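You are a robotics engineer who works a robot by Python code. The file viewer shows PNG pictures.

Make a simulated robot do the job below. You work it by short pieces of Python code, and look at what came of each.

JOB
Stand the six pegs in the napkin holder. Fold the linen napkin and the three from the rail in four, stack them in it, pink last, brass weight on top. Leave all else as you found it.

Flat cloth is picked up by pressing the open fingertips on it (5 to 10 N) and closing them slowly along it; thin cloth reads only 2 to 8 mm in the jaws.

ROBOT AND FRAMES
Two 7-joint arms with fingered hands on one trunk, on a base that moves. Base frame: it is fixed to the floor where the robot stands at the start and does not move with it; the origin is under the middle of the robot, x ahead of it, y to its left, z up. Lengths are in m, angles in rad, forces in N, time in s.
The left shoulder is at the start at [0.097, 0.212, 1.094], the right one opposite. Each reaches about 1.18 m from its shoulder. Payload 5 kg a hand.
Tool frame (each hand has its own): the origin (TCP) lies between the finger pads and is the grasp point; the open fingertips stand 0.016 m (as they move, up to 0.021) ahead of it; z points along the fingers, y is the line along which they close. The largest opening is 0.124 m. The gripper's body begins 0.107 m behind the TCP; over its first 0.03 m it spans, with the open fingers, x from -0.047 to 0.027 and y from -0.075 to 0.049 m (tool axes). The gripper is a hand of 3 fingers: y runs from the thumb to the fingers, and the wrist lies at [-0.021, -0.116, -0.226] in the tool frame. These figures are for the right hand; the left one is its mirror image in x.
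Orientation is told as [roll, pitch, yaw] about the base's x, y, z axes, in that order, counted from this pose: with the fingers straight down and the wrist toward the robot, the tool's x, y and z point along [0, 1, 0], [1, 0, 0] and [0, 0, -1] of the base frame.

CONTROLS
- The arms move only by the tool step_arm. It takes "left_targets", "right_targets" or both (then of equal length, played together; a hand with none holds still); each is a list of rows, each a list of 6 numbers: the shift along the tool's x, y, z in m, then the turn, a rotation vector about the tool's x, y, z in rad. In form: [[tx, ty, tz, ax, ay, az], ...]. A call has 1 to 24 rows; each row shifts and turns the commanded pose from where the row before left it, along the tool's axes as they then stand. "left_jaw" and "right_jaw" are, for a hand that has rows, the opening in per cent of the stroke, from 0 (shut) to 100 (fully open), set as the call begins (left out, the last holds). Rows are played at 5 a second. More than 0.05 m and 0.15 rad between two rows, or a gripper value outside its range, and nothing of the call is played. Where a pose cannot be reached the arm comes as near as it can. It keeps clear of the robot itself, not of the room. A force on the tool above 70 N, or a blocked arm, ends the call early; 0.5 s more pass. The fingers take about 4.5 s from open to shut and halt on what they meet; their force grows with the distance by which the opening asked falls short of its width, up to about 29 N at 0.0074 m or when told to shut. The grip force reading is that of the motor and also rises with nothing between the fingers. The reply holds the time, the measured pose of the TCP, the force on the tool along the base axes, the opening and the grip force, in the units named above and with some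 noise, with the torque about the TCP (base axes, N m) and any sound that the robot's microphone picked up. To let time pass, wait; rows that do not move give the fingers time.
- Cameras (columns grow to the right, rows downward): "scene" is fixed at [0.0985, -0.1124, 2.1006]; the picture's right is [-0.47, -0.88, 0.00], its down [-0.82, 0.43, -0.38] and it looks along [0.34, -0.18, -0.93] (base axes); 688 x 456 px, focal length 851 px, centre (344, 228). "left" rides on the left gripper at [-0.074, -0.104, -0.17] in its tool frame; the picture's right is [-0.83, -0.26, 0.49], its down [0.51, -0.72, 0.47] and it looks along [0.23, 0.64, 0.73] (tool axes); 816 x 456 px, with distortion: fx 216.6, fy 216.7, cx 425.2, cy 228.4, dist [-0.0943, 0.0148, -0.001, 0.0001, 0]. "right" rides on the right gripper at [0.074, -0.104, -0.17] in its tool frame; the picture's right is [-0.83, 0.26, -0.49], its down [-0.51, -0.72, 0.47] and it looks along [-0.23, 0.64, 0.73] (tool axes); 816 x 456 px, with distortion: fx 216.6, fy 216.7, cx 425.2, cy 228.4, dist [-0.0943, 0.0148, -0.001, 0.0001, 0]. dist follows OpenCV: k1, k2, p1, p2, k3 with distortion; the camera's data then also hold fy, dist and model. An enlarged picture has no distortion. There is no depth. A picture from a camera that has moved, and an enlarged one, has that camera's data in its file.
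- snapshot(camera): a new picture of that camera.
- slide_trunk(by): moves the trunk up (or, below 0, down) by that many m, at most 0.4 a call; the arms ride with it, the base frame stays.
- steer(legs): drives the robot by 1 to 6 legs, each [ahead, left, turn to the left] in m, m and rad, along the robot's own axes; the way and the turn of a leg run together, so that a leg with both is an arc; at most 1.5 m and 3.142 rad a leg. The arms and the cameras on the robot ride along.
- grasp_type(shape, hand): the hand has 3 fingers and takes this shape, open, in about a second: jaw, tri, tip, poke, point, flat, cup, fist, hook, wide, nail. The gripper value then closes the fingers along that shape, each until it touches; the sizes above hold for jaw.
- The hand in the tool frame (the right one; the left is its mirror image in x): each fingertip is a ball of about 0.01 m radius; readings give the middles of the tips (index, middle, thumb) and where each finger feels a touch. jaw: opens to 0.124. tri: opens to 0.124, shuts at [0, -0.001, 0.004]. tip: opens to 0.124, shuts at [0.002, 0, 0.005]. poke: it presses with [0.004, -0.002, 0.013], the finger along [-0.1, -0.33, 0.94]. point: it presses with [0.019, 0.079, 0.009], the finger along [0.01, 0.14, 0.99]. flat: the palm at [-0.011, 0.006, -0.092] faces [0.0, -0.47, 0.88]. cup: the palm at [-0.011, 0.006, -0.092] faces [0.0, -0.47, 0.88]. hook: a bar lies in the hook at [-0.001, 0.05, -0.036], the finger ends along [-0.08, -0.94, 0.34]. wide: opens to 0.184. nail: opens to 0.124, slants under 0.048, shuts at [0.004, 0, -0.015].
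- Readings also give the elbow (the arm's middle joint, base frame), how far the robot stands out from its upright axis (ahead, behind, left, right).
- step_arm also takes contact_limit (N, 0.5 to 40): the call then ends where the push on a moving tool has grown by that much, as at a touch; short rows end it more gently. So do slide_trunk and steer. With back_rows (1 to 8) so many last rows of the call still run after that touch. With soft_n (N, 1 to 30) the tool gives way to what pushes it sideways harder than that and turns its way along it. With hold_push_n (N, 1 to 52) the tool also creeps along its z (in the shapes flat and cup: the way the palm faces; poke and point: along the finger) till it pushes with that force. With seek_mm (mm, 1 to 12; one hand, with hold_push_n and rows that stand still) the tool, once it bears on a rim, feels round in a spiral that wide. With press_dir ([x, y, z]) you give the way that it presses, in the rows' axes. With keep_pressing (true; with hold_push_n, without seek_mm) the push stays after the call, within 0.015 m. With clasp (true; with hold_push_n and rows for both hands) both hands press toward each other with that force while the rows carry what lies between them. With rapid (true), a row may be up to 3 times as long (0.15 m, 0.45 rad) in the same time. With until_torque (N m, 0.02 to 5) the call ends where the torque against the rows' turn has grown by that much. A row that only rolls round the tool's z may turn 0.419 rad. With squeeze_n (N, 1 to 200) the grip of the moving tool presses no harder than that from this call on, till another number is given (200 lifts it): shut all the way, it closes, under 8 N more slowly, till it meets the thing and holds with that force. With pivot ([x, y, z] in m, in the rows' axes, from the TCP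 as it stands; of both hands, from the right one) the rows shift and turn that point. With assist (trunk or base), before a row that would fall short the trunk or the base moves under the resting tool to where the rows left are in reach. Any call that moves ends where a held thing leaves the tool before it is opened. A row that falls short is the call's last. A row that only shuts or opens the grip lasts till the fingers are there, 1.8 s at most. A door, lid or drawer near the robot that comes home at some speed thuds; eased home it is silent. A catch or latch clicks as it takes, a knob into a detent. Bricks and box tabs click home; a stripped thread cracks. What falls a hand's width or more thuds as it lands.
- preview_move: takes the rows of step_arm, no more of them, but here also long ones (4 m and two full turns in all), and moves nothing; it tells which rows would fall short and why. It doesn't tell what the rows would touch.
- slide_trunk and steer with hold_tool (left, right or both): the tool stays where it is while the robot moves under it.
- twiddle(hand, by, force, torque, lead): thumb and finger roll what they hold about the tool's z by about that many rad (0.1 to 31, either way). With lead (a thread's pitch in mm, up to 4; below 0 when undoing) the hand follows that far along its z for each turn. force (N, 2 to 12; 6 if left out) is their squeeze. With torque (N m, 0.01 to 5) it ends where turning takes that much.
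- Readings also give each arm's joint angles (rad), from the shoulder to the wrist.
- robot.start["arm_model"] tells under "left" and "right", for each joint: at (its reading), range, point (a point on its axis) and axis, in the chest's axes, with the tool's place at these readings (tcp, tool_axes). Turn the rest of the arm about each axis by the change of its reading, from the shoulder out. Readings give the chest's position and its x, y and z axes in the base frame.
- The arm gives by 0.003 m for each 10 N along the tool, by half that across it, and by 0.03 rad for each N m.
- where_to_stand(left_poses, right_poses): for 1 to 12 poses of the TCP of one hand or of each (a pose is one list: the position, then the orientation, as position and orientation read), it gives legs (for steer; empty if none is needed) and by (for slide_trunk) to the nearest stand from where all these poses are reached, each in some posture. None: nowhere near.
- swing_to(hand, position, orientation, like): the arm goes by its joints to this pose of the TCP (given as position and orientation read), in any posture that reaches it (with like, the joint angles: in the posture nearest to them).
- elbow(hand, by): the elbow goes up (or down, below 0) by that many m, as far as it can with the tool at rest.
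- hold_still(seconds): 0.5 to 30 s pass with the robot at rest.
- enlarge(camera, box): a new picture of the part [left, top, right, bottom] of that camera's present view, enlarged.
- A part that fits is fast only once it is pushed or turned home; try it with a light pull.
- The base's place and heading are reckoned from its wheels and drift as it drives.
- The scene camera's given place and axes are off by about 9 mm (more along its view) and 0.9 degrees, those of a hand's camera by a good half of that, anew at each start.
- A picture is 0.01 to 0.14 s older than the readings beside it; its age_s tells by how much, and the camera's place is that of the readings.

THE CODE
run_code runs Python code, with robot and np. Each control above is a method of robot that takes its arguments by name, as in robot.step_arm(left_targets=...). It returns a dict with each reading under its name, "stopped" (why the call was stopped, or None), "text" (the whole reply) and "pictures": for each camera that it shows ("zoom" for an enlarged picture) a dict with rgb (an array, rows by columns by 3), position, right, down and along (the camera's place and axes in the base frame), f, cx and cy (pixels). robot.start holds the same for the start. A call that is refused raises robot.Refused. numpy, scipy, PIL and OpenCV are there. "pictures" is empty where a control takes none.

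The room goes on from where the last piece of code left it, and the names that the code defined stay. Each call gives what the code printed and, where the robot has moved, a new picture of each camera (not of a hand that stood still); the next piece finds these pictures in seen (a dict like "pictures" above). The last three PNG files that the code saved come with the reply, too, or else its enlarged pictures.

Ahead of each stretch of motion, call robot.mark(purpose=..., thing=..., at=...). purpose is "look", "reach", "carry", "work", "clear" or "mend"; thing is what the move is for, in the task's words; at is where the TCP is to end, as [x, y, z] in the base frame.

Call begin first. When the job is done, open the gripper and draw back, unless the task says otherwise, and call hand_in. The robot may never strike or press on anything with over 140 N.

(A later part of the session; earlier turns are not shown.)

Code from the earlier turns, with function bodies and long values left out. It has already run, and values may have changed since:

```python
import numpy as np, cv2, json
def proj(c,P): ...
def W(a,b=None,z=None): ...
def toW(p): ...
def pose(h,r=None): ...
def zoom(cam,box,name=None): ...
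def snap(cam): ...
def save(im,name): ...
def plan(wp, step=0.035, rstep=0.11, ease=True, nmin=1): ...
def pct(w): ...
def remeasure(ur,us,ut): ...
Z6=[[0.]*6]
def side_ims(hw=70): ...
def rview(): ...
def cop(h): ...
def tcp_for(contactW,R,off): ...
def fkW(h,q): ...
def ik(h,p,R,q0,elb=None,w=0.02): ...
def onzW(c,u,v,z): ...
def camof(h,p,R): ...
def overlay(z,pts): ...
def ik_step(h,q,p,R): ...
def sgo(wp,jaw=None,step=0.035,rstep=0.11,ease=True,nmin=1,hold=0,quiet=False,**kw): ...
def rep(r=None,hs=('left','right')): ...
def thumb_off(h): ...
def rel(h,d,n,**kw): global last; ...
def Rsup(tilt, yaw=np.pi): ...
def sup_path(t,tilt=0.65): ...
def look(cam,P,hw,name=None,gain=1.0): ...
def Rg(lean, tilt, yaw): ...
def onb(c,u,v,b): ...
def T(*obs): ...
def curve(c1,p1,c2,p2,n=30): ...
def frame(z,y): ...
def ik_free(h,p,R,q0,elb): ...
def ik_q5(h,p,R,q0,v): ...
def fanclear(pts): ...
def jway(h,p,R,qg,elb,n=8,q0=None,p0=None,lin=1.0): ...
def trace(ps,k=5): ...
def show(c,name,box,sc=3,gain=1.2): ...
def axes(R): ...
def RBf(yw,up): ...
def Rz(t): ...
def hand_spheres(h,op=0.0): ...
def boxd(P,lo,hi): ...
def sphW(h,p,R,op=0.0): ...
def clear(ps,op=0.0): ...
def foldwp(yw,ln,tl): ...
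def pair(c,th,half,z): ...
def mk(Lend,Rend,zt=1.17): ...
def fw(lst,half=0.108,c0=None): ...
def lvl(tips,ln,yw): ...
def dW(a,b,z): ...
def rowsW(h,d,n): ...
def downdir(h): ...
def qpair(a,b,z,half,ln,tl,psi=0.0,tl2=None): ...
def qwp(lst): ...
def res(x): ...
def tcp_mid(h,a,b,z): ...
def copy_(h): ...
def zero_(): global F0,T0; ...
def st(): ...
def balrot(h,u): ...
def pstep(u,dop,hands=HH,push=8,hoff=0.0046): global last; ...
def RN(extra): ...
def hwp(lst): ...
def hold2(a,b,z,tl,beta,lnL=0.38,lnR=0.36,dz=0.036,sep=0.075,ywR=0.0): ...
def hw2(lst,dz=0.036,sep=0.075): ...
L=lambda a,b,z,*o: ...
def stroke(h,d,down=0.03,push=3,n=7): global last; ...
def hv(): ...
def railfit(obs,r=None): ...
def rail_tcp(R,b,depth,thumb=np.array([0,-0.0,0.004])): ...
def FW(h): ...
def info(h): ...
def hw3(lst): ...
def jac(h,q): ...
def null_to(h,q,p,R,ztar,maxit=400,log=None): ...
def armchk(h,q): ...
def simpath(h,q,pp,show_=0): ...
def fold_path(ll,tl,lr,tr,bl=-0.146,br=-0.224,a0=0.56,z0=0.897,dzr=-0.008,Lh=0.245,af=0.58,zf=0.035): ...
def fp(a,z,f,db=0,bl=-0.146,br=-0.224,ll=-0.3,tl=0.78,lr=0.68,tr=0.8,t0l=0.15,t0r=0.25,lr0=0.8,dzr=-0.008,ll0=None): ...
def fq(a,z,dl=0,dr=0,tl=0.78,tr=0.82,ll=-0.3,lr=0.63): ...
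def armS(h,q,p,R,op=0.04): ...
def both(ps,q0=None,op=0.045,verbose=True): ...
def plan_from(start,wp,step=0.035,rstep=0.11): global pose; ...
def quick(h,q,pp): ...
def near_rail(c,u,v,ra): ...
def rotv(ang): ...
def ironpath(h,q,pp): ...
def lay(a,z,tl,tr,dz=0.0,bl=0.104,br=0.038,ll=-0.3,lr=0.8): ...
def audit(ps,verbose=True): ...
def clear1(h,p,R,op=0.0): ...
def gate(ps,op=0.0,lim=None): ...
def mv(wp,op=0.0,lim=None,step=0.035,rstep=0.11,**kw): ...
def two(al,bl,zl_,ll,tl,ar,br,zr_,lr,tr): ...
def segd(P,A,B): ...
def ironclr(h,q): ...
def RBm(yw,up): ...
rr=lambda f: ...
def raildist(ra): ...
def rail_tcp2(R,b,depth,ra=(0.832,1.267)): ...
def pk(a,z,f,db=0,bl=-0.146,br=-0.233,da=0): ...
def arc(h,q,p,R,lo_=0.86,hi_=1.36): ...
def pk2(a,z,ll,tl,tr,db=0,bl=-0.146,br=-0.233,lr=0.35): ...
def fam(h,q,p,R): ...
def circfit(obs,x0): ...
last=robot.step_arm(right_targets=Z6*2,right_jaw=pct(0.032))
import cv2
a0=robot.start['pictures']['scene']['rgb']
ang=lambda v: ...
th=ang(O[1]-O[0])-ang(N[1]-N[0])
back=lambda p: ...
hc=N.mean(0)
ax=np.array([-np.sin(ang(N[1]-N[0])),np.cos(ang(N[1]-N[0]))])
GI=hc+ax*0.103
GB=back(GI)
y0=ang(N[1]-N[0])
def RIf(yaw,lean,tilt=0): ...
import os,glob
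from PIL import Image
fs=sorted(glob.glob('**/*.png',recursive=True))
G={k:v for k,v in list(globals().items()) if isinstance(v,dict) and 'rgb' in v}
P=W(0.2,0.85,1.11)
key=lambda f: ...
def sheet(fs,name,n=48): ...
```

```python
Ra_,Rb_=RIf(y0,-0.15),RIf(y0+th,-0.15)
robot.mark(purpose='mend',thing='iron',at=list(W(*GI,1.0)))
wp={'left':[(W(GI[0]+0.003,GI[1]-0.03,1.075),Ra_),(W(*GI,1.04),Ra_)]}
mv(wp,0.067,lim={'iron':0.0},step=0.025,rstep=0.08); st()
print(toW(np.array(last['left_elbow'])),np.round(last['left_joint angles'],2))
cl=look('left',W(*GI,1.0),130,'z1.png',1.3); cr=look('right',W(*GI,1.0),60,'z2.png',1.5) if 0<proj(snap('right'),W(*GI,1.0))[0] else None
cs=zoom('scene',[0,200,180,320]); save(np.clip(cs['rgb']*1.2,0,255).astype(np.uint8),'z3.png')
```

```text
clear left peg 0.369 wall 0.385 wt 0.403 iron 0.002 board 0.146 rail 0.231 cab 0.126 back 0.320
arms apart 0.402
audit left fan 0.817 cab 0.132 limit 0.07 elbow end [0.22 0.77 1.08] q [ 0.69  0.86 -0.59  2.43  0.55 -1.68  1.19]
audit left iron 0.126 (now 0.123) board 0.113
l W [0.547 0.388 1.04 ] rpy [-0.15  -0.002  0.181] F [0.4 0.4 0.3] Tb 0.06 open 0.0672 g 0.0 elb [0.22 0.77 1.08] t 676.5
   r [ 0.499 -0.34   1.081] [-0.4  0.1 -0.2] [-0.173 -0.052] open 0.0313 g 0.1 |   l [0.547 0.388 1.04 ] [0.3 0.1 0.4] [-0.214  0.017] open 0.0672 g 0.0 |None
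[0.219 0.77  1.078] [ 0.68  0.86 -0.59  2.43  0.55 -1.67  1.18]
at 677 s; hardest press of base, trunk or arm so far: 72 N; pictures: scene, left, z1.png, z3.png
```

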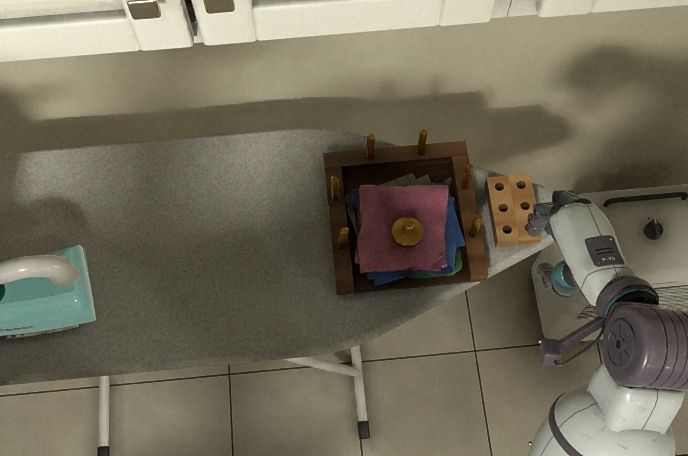

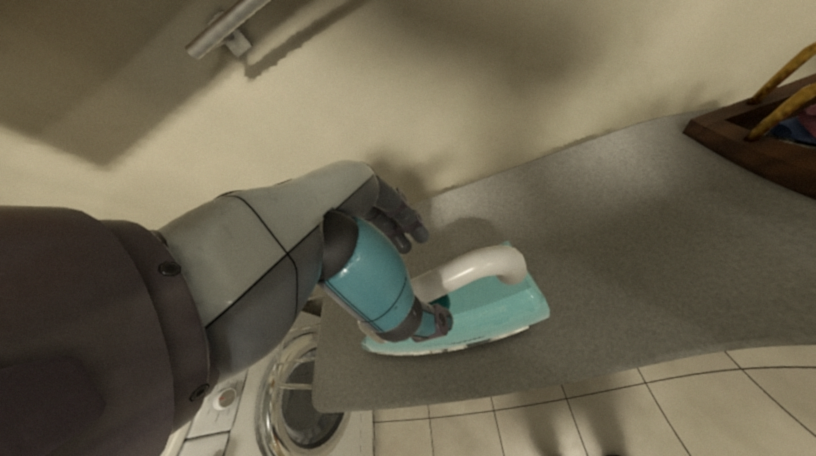

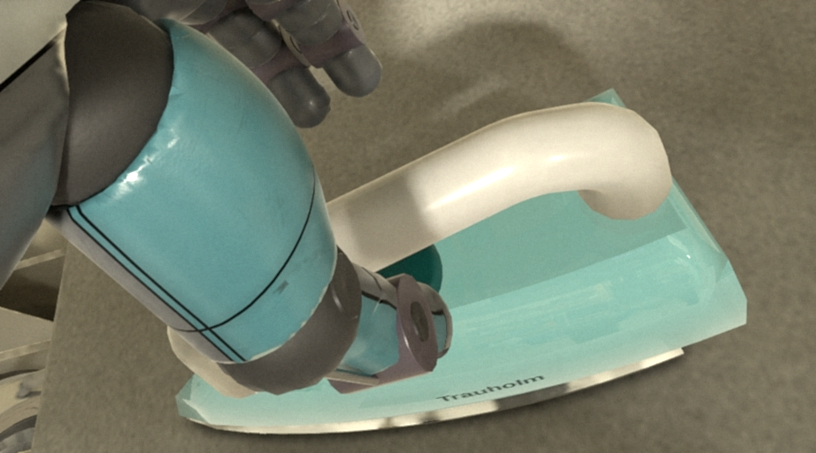

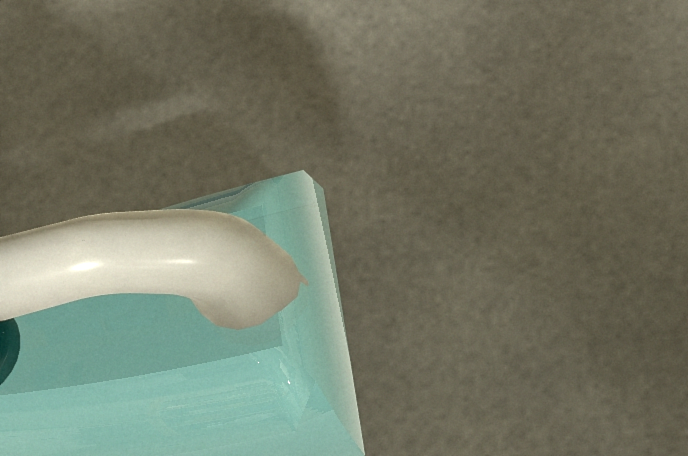

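```python
for z in (0.99,0.995,1.0,1.005,1.01):
    o=[]
    for c,pr in [(cl,((345,195),(385,268))),(cl,((430,153),(462,228))),(cs,((5,236),(20,314))),(cs,((70,218),(85,297)))]:
        A_=onzW(c,*pr[0],z);B_=onzW(c,*pr[1],z); m=(A_+B_)[:2]/2; o.append('b %.3f off %.4f w %.3f'%(m[1],(m-hc)@np.array([ax[1],-ax[0]]),np.linalg.norm(A_-B_)))
    print(z,o)
```

```text
0.99 ['b 0.407 off 0.0051 w 0.036', 'b 0.372 off 0.0069 w 0.034', 'b 0.373 off 0.0042 w 0.031', 'b 0.351 off 0.0049 w 0.032']
0.995 ['b 0.405 off 0.0027 w 0.035', 'b 0.371 off 0.0045 w 0.034', 'b 0.371 off 0.0020 w 0.031', 'b 0.349 off 0.0027 w 0.032']
1.0 ['b 0.403 off 0.0002 w 0.035', 'b 0.370 off 0.0020 w 0.033', 'b 0.369 off -0.0002 w 0.031', 'b 0.347 off 0.0004 w 0.031']
1.005 ['b 0.401 off -0.0022 w 0.034', 'b 0.369 off -0.0004 w 0.032', 'b 0.368 off -0.0025 w 0.031', 'b 0.345 off -0.0018 w 0.031']
1.01 ['b 0.400 off -0.0046 w 0.033', 'b 0.368 off -0.0029 w 0.031', 'b 0.366 off -0.0047 w 0.031', 'b 0.343 off -0.0040 w 0.031']
at 677 s; hardest press of base, trunk or arm so far: 72 N; pictures: none, as the robot has not moved
```

```python
r=mv({'left':[(W(*GI,1.0),Ra_)]},0.067,lim={'iron':-0.02},step=0.012,contact_limit=4); st()
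assert not r['stopped']
last=robot.step_arm(left_targets=Z6*4,left_jaw=0,squeeze_n=200); st(); print(np.round(last['left_fingertips'],4)); print([l for l in last['text'].split('\n') if 'touch' in l])
cl=look('left',W(*GI,1.0),130,'z1.png',1.3)
```

```text
clear left peg 0.457 wall 0.456 wt 0.466 iron -0.011 board 0.106 rail 0.248 cab 0.175 back 0.325
arms apart 0.452
audit left fan 0.901 cab 0.167 limit 0.08 elbow end [0.2  0.77 1.07] q [ 0.62  0.87 -0.62  2.4   0.48 -1.6   1.19]
audit left iron 0.145 (now 0.159) board 0.182
l W [0.548 0.387 1.   ] rpy [-0.15  -0.002  0.183] F [ 0.3  0.3 -0.1] Tb 0.03 open 0.0672 g 0.0 elb [0.2  0.77 1.07] t 678.6
   r [ 0.499 -0.34   1.081] [-0.4  0.1 -0.2] [-0.173 -0.052] open 0.0313 g 0.1 |   l [0.548 0.387 1.   ] [0.2 0.1 0. ] [-inf  inf] open 0.0672 g 0.0 |None
   r [ 0.5   -0.34   1.081] [-0.3  0.1 -0.1] [-0.052  0.021] open 0.0313 g 0.1 |   l [0.549 0.387 0.998] [-0.4 -1.1 -2.2] [ 0.028 -0.002] open 0.0181 g 28.8 |None
[[-0.007  0.017  0.005]
 [ 0.016  0.016  0.004]
 [ 0.    -0.02   0.003]]
['left_touch: [[-0.0085, 0.0118, 0.0011], [0.0146, 0.0116, 0.0001], [0.0008, -0.0141, -0.0013]]']
at 682 s; hardest press of base, trunk or arm so far: 72 N; pictures: scene, left, z1.png
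```

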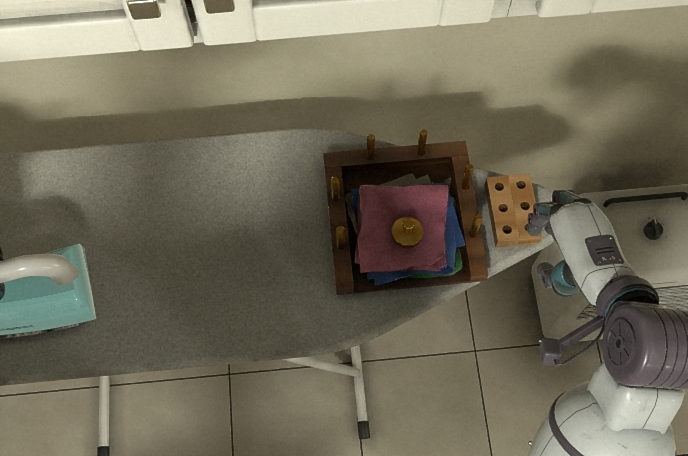

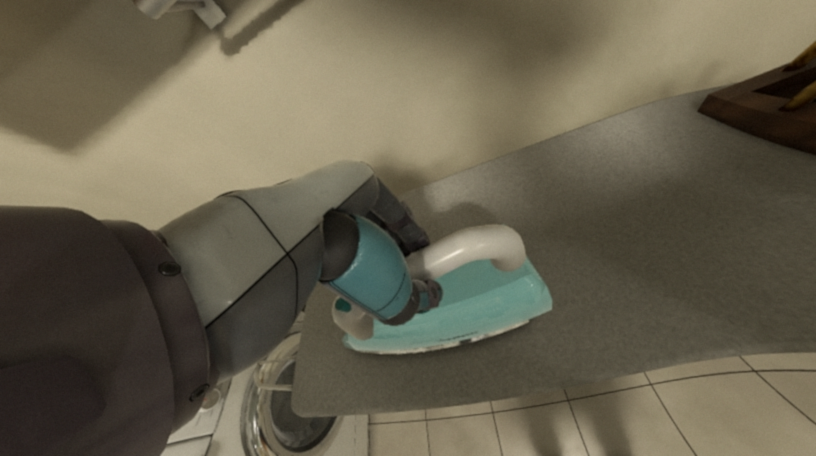

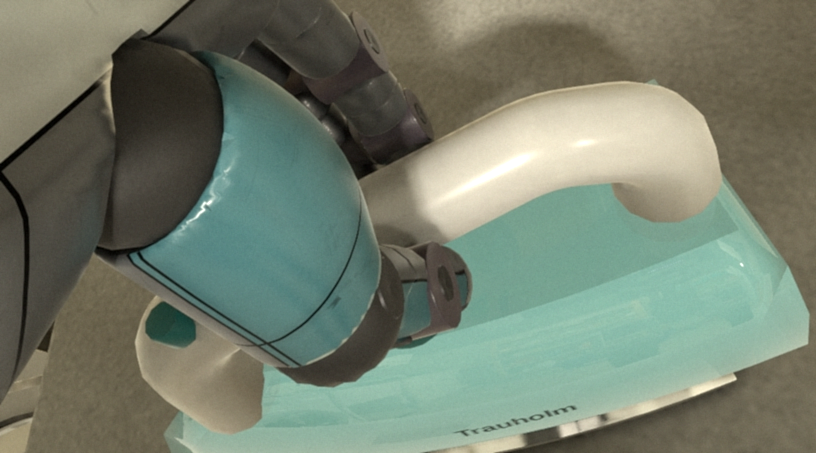

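```python
robot.mark(purpose='mend',thing='iron',at=list(W(*GB,1.0)))
p0=toW(pose('left')[0]); GB2=back(p0[:2])-np.array([0.001,0]); print(p0,GB2)
r=mv({'left':[(W(*p0[:2],1.009),Ra_),(W(*GB2,1.009),Rb_)]},0.02,lim={'iron':-0.02},step=0.005,rstep=0.03,hold=2); st()
cs=zoom('scene',[0,240,180,360]); save(np.clip(cs['rgb']*1.2,0,255).astype(np.uint8),'z2.png')
a1=snap('scene')['rgb']
im=np.hstack([cv2.resize(x[200:380,0:130],None,fx=4,fy=4,interpolation=cv2.INTER_CUBIC) for x in (a0,a1)]); save(im,'z1.png')
```

```text
[0.549 0.387 0.998] [0.527 0.399]
clear left peg 0.456 wall 0.458 wt 0.470 iron -0.012 board 0.106 rail 0.255 cab 0.191 back 0.335
arms apart 0.452
audit left fan 0.901 cab 0.183 limit 0.07 elbow end [0.17 0.8  1.1 ] q [ 0.58  0.97 -0.56  2.44  0.6  -1.46  1.07]
audit left iron 0.144 (now 0.143) board 0.181
l W [0.527 0.4   1.012] rpy [-0.15   0.003  0.022] F [  0.4   0.2 -12. ] Tb 0.00 open 0.0174 g 28.7 elb [0.18 0.8  1.1 ] t 684.6
  | left_touch: [[-0.0067, 0.0128, 0.0], [0.0159, 0.012, -0.0001], [0.0002, -0.0128, -0.0019]]
   r [ 0.5   -0.34   1.081] [-0.4  0.  -0.5] [-0.183 -0.07 ] open 0.0313 g 0.1 |   l [0.527 0.4   1.012] [  0.3  -0.1 -11.9] [0.002 0.006] open 0.0174 g 28.7 |None
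at 685 s; hardest press of base, trunk or arm so far: 72 N; pictures: scene, left, z2.png, z1.png
```

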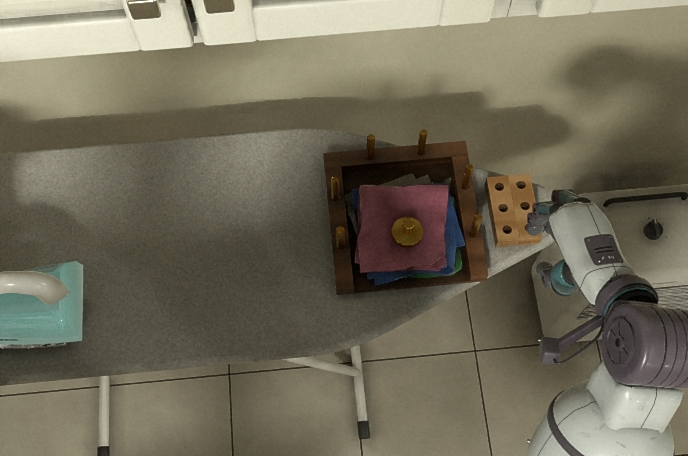

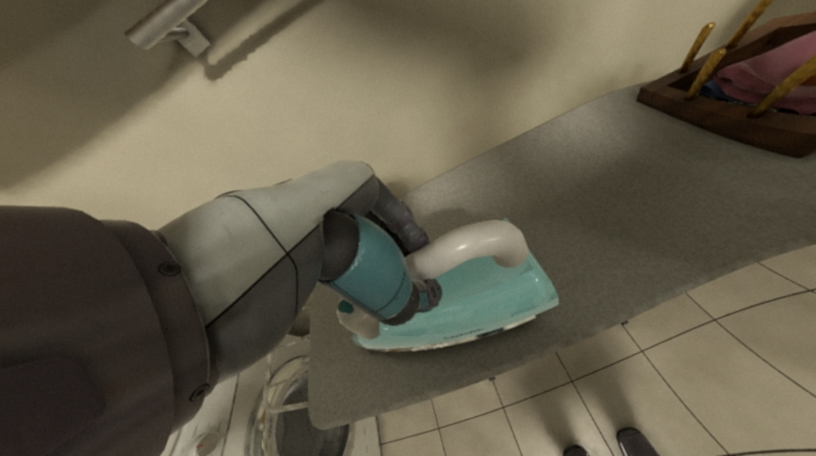

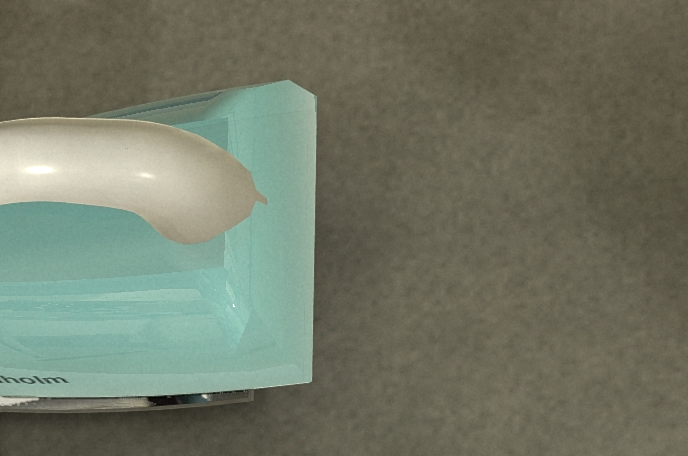

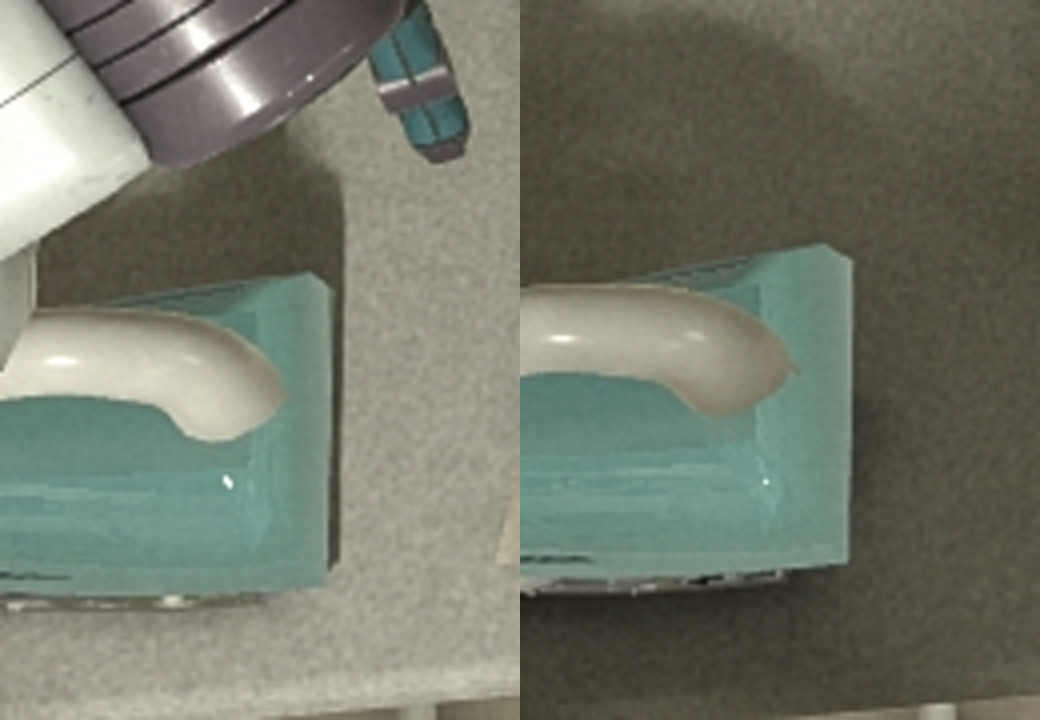

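```python
r=mv({'left':[(W(GB2[0]-0.001,GB2[1],0.995),Rb_)]},0.02,lim={'iron':-0.02},step=0.003,contact_limit=11.5); st()
a1=snap('scene')['rgb']
im=np.hstack([cv2.resize(x[200:380,0:130],None,fx=4,fy=4,interpolation=cv2.INTER_CUBIC) for x in (a0,a1)]); save(im,'z1.png')
```

```text
clear left peg 0.469 wall 0.465 wt 0.477 iron -0.011 board 0.101 rail 0.269 cab 0.200 back 0.356
arms apart 0.462
audit left fan 0.919 cab 0.192 limit 0.07 elbow end [0.17 0.8  1.1 ] q [ 0.55  0.97 -0.57  2.43  0.57 -1.44  1.07]
audit left iron 0.158 (now 0.171) board 0.205
l W [0.525 0.399 0.996] rpy [-0.147  0.003  0.024] F [  0.    0.7 -10.7] Tb 0.07 open 0.0183 g 29.3 elb [0.17 0.8  1.1 ] t 686.5
  | left_touch: [[-0.0093, 0.013, -0.0002], [0.0143, 0.0104, -0.001], [-0.0011, -0.0133, -0.0036]]
   r [ 0.5   -0.339  1.081] [-0.5 -0.  -0.5] [-0.198 -0.097] open 0.0313 g 0.0 |   l [0.525 0.399 0.996] [ -0.1   0.4 -10.6] [0.009 0.001] open 0.0183 g 29.3 |None
at 686 s; hardest press of base, trunk or arm so far: 72 N; pictures: scene, left, z1.png
```

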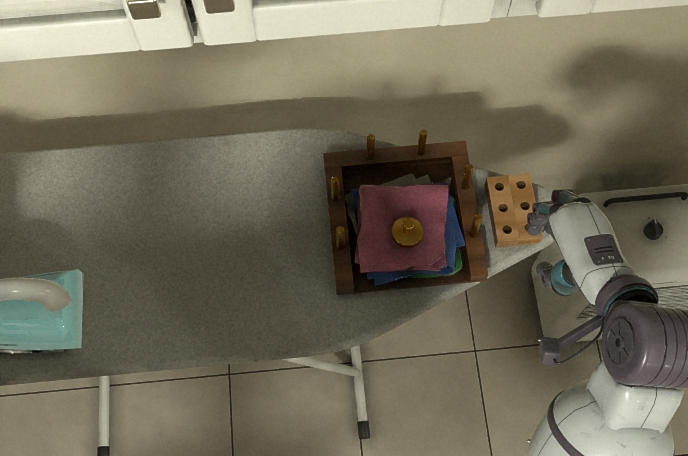

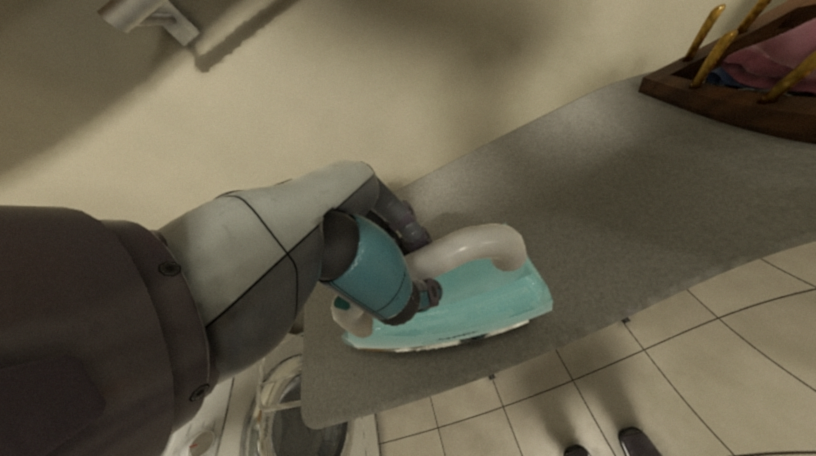

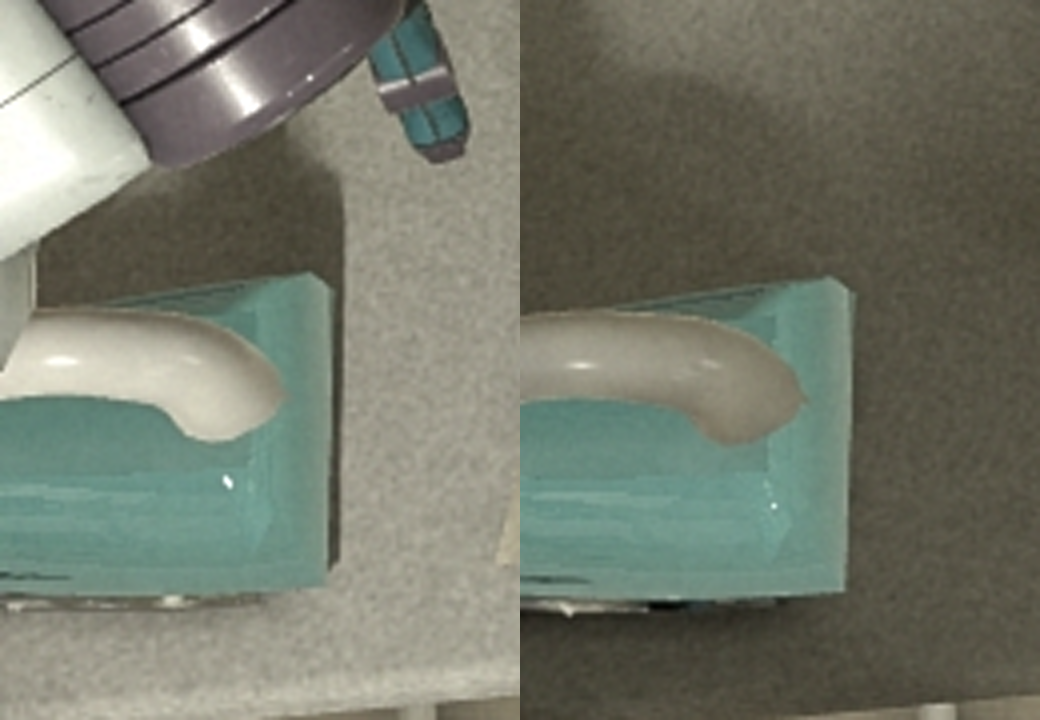

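```python
last=robot.step_arm(left_targets=rowsW('left',(0,0,-0.0035),3)+Z6*2); st()
```

```text
r [ 0.5   -0.34   1.081] [-0.6  0.1 -0.5] [-0.215 -0.057] open 0.0313 g 0.0 |   l [0.525 0.399 0.992] [  0.   -0.3 -10.4] [0.006 0.003] open 0.0122 g 29.0 |None
at 688 s; hardest press of base, trunk or arm so far: 72 N; pictures: scene, left
```

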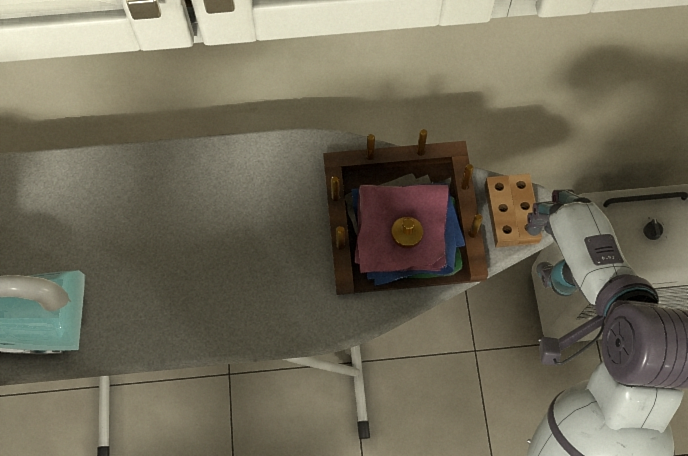

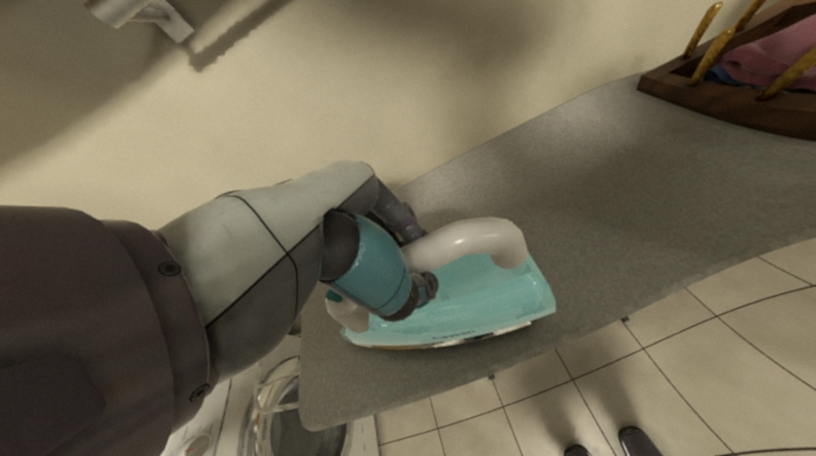

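```python
robot.mark(purpose='clear',thing='iron',at=list(W(0.52,0.36,1.12)))
last=robot.step_arm(left_targets=Z6*6,left_jaw=pct(0.07)); st(); print([l for l in last['text'].split('\n') if 'touch' in l or 'sound' in l or 'hear' in l])
a1=snap('scene')['rgb']
im=np.hstack([cv2.resize(x[200:380,0:130],None,fx=4,fy=4,interpolation=cv2.INTER_CUBIC) for x in (a0,a1)]); save(im,'z1.png')
```

```text
r [ 0.5   -0.34   1.081] [-0.4 -0.3  0. ] [inf inf] open 0.0313 g 0.0 |   l [0.526 0.399 0.992] [0.1 0.  0.2] [-0.252  0.056] open 0.0670 g 0.1 |None
[]
at 691 s; hardest press of base, trunk or arm so far: 72 N; pictures: scene, left, z1.png
```

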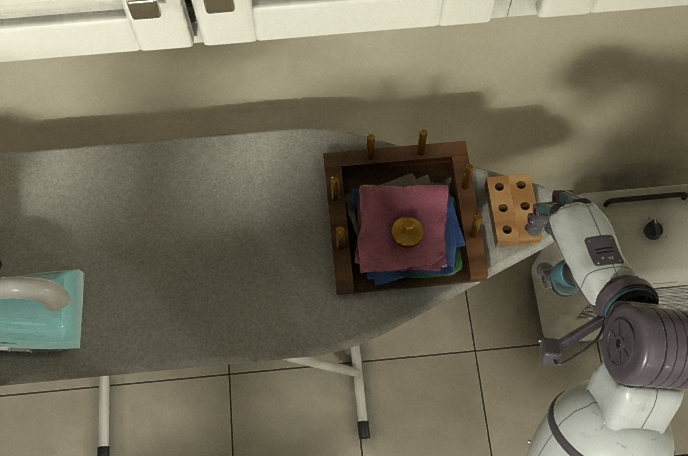

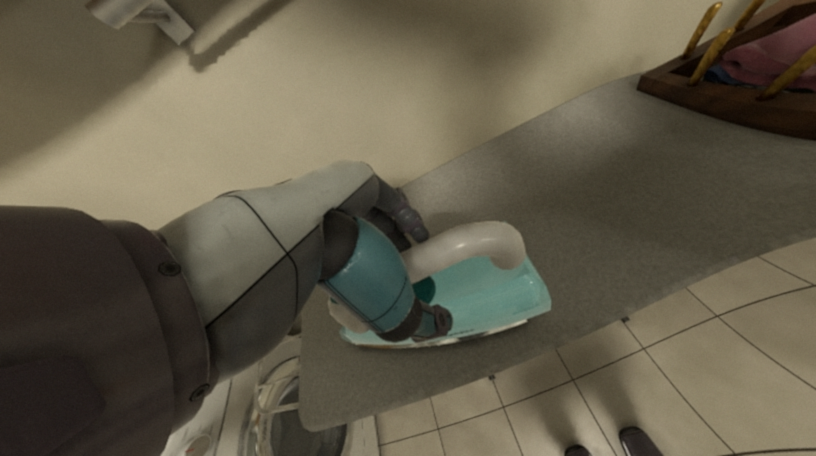

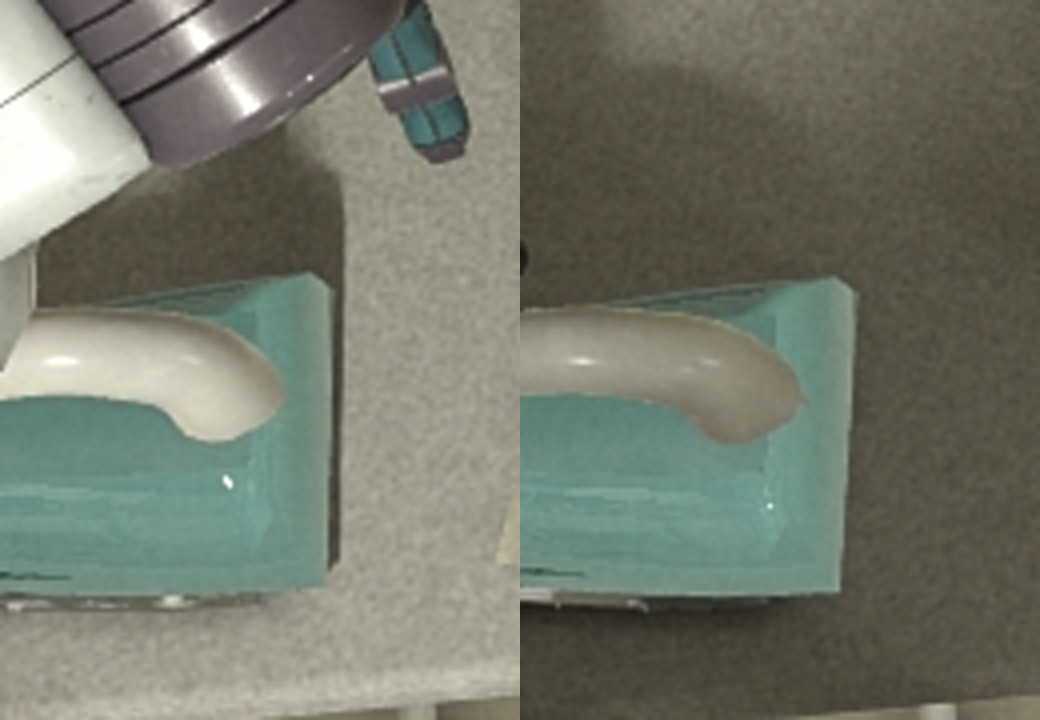

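```python
wp={'left':[(W(0.527,0.398,1.045),Rb_),(W(0.54,0.375,1.085),RIf(0.01,-0.18)),(W(0.555,0.33,1.115),RIf(0,-0.22,0.03))]}
ps=plan(wp,0.015,0.06); ic=ironpath('left',np.array(last['left_joint angles']),ps['left']); print(ic[:2]); assert ic[0]>0.08
mv(wp,0.067,lim={'iron':-0.02},step=0.02); st()
last=robot.hold_still(seconds=1.5)
c=zoom('scene',[300,115,560,310]); save(np.clip(c['rgb']*1.6,0,255).astype(np.uint8),'z1.png')
cr=look('right',W(0.62,-0.19,0.92),100,'z2.png',1.7)
a1=snap('scene')['rgb']; save(np.vstack([a0,a1]),'z3.png')
print([l for l in last['text'].split('\n') if 'hardest' in l or 'stops' in l])
```

```text
(np.float64(0.162), 0)
clear left peg 0.424 wall 0.439 wt 0.458 iron -0.011 board 0.105 rail 0.227 cab 0.110 back 0.319
arms apart 0.444
audit left fan 0.875 cab 0.121 limit 0.05 elbow end [0.28 0.74 1.09] q [ 0.86  0.78 -0.58  2.44  0.72 -1.69  1.11]
audit left iron 0.162 (now 0.156) board 0.156
l W [0.555 0.33  1.115] rpy [-0.222 -0.03  -0.002] F [0.1 0.4 0.1] Tb -0.00 open 0.0672 g 0.0 elb [0.28 0.74 1.09] t 693.7
   r [ 0.5   -0.34   1.081] [-0.9  0.1  0.2] [ 0.382 -0.055] open 0.0313 g 0.1 |   l [0.555 0.33  1.115] [-0.   0.1  0.2] [-0.088 -0.048] open 0.0672 g 0.0 |None
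['hardest press of base, trunk or arm so far: 72 N', 'stops so far: 3']
at 695 s; hardest press of base, trunk or arm so far: 72 N; pictures: scene, left, z1.png, z2.png, z3.png
```

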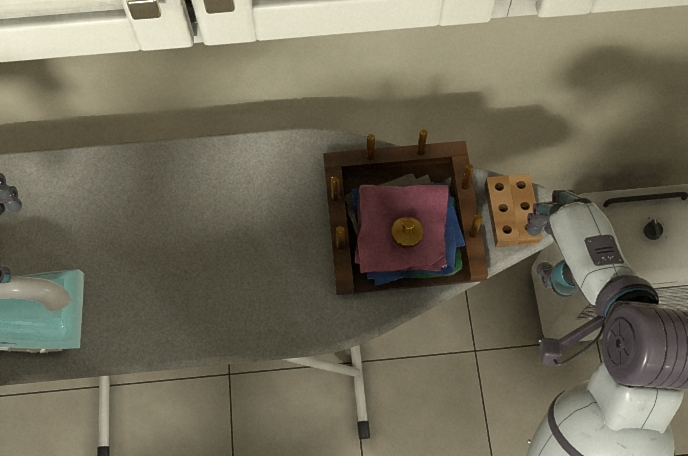

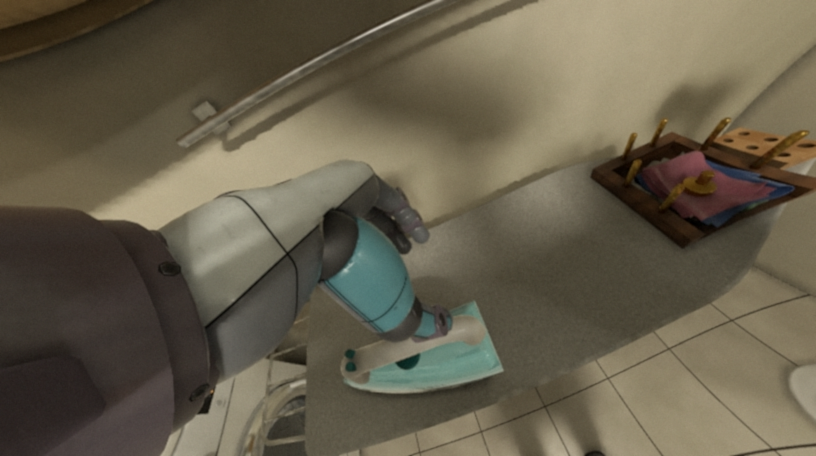

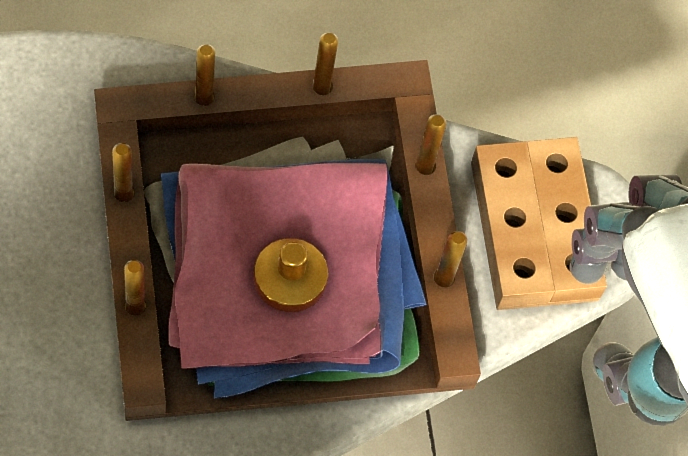

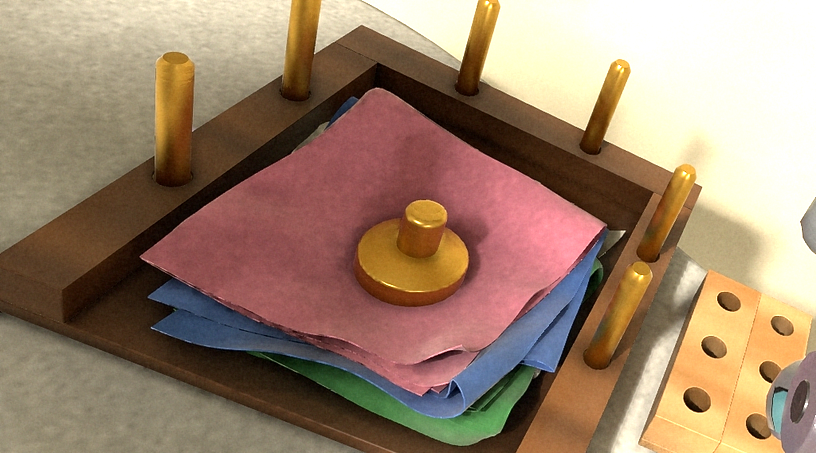

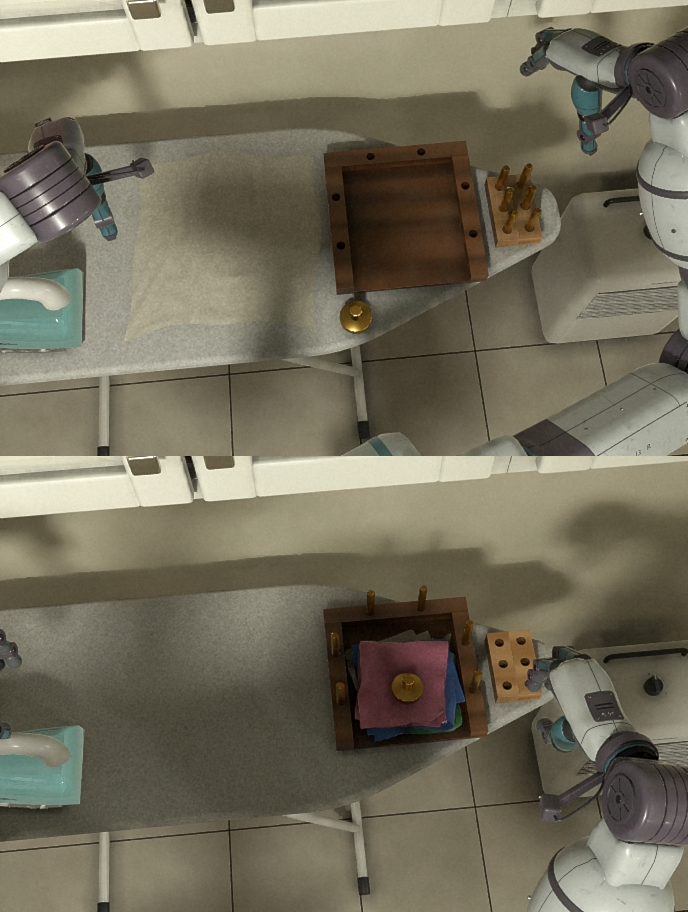

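Request:
hand_in()

```text
Handed in.
```

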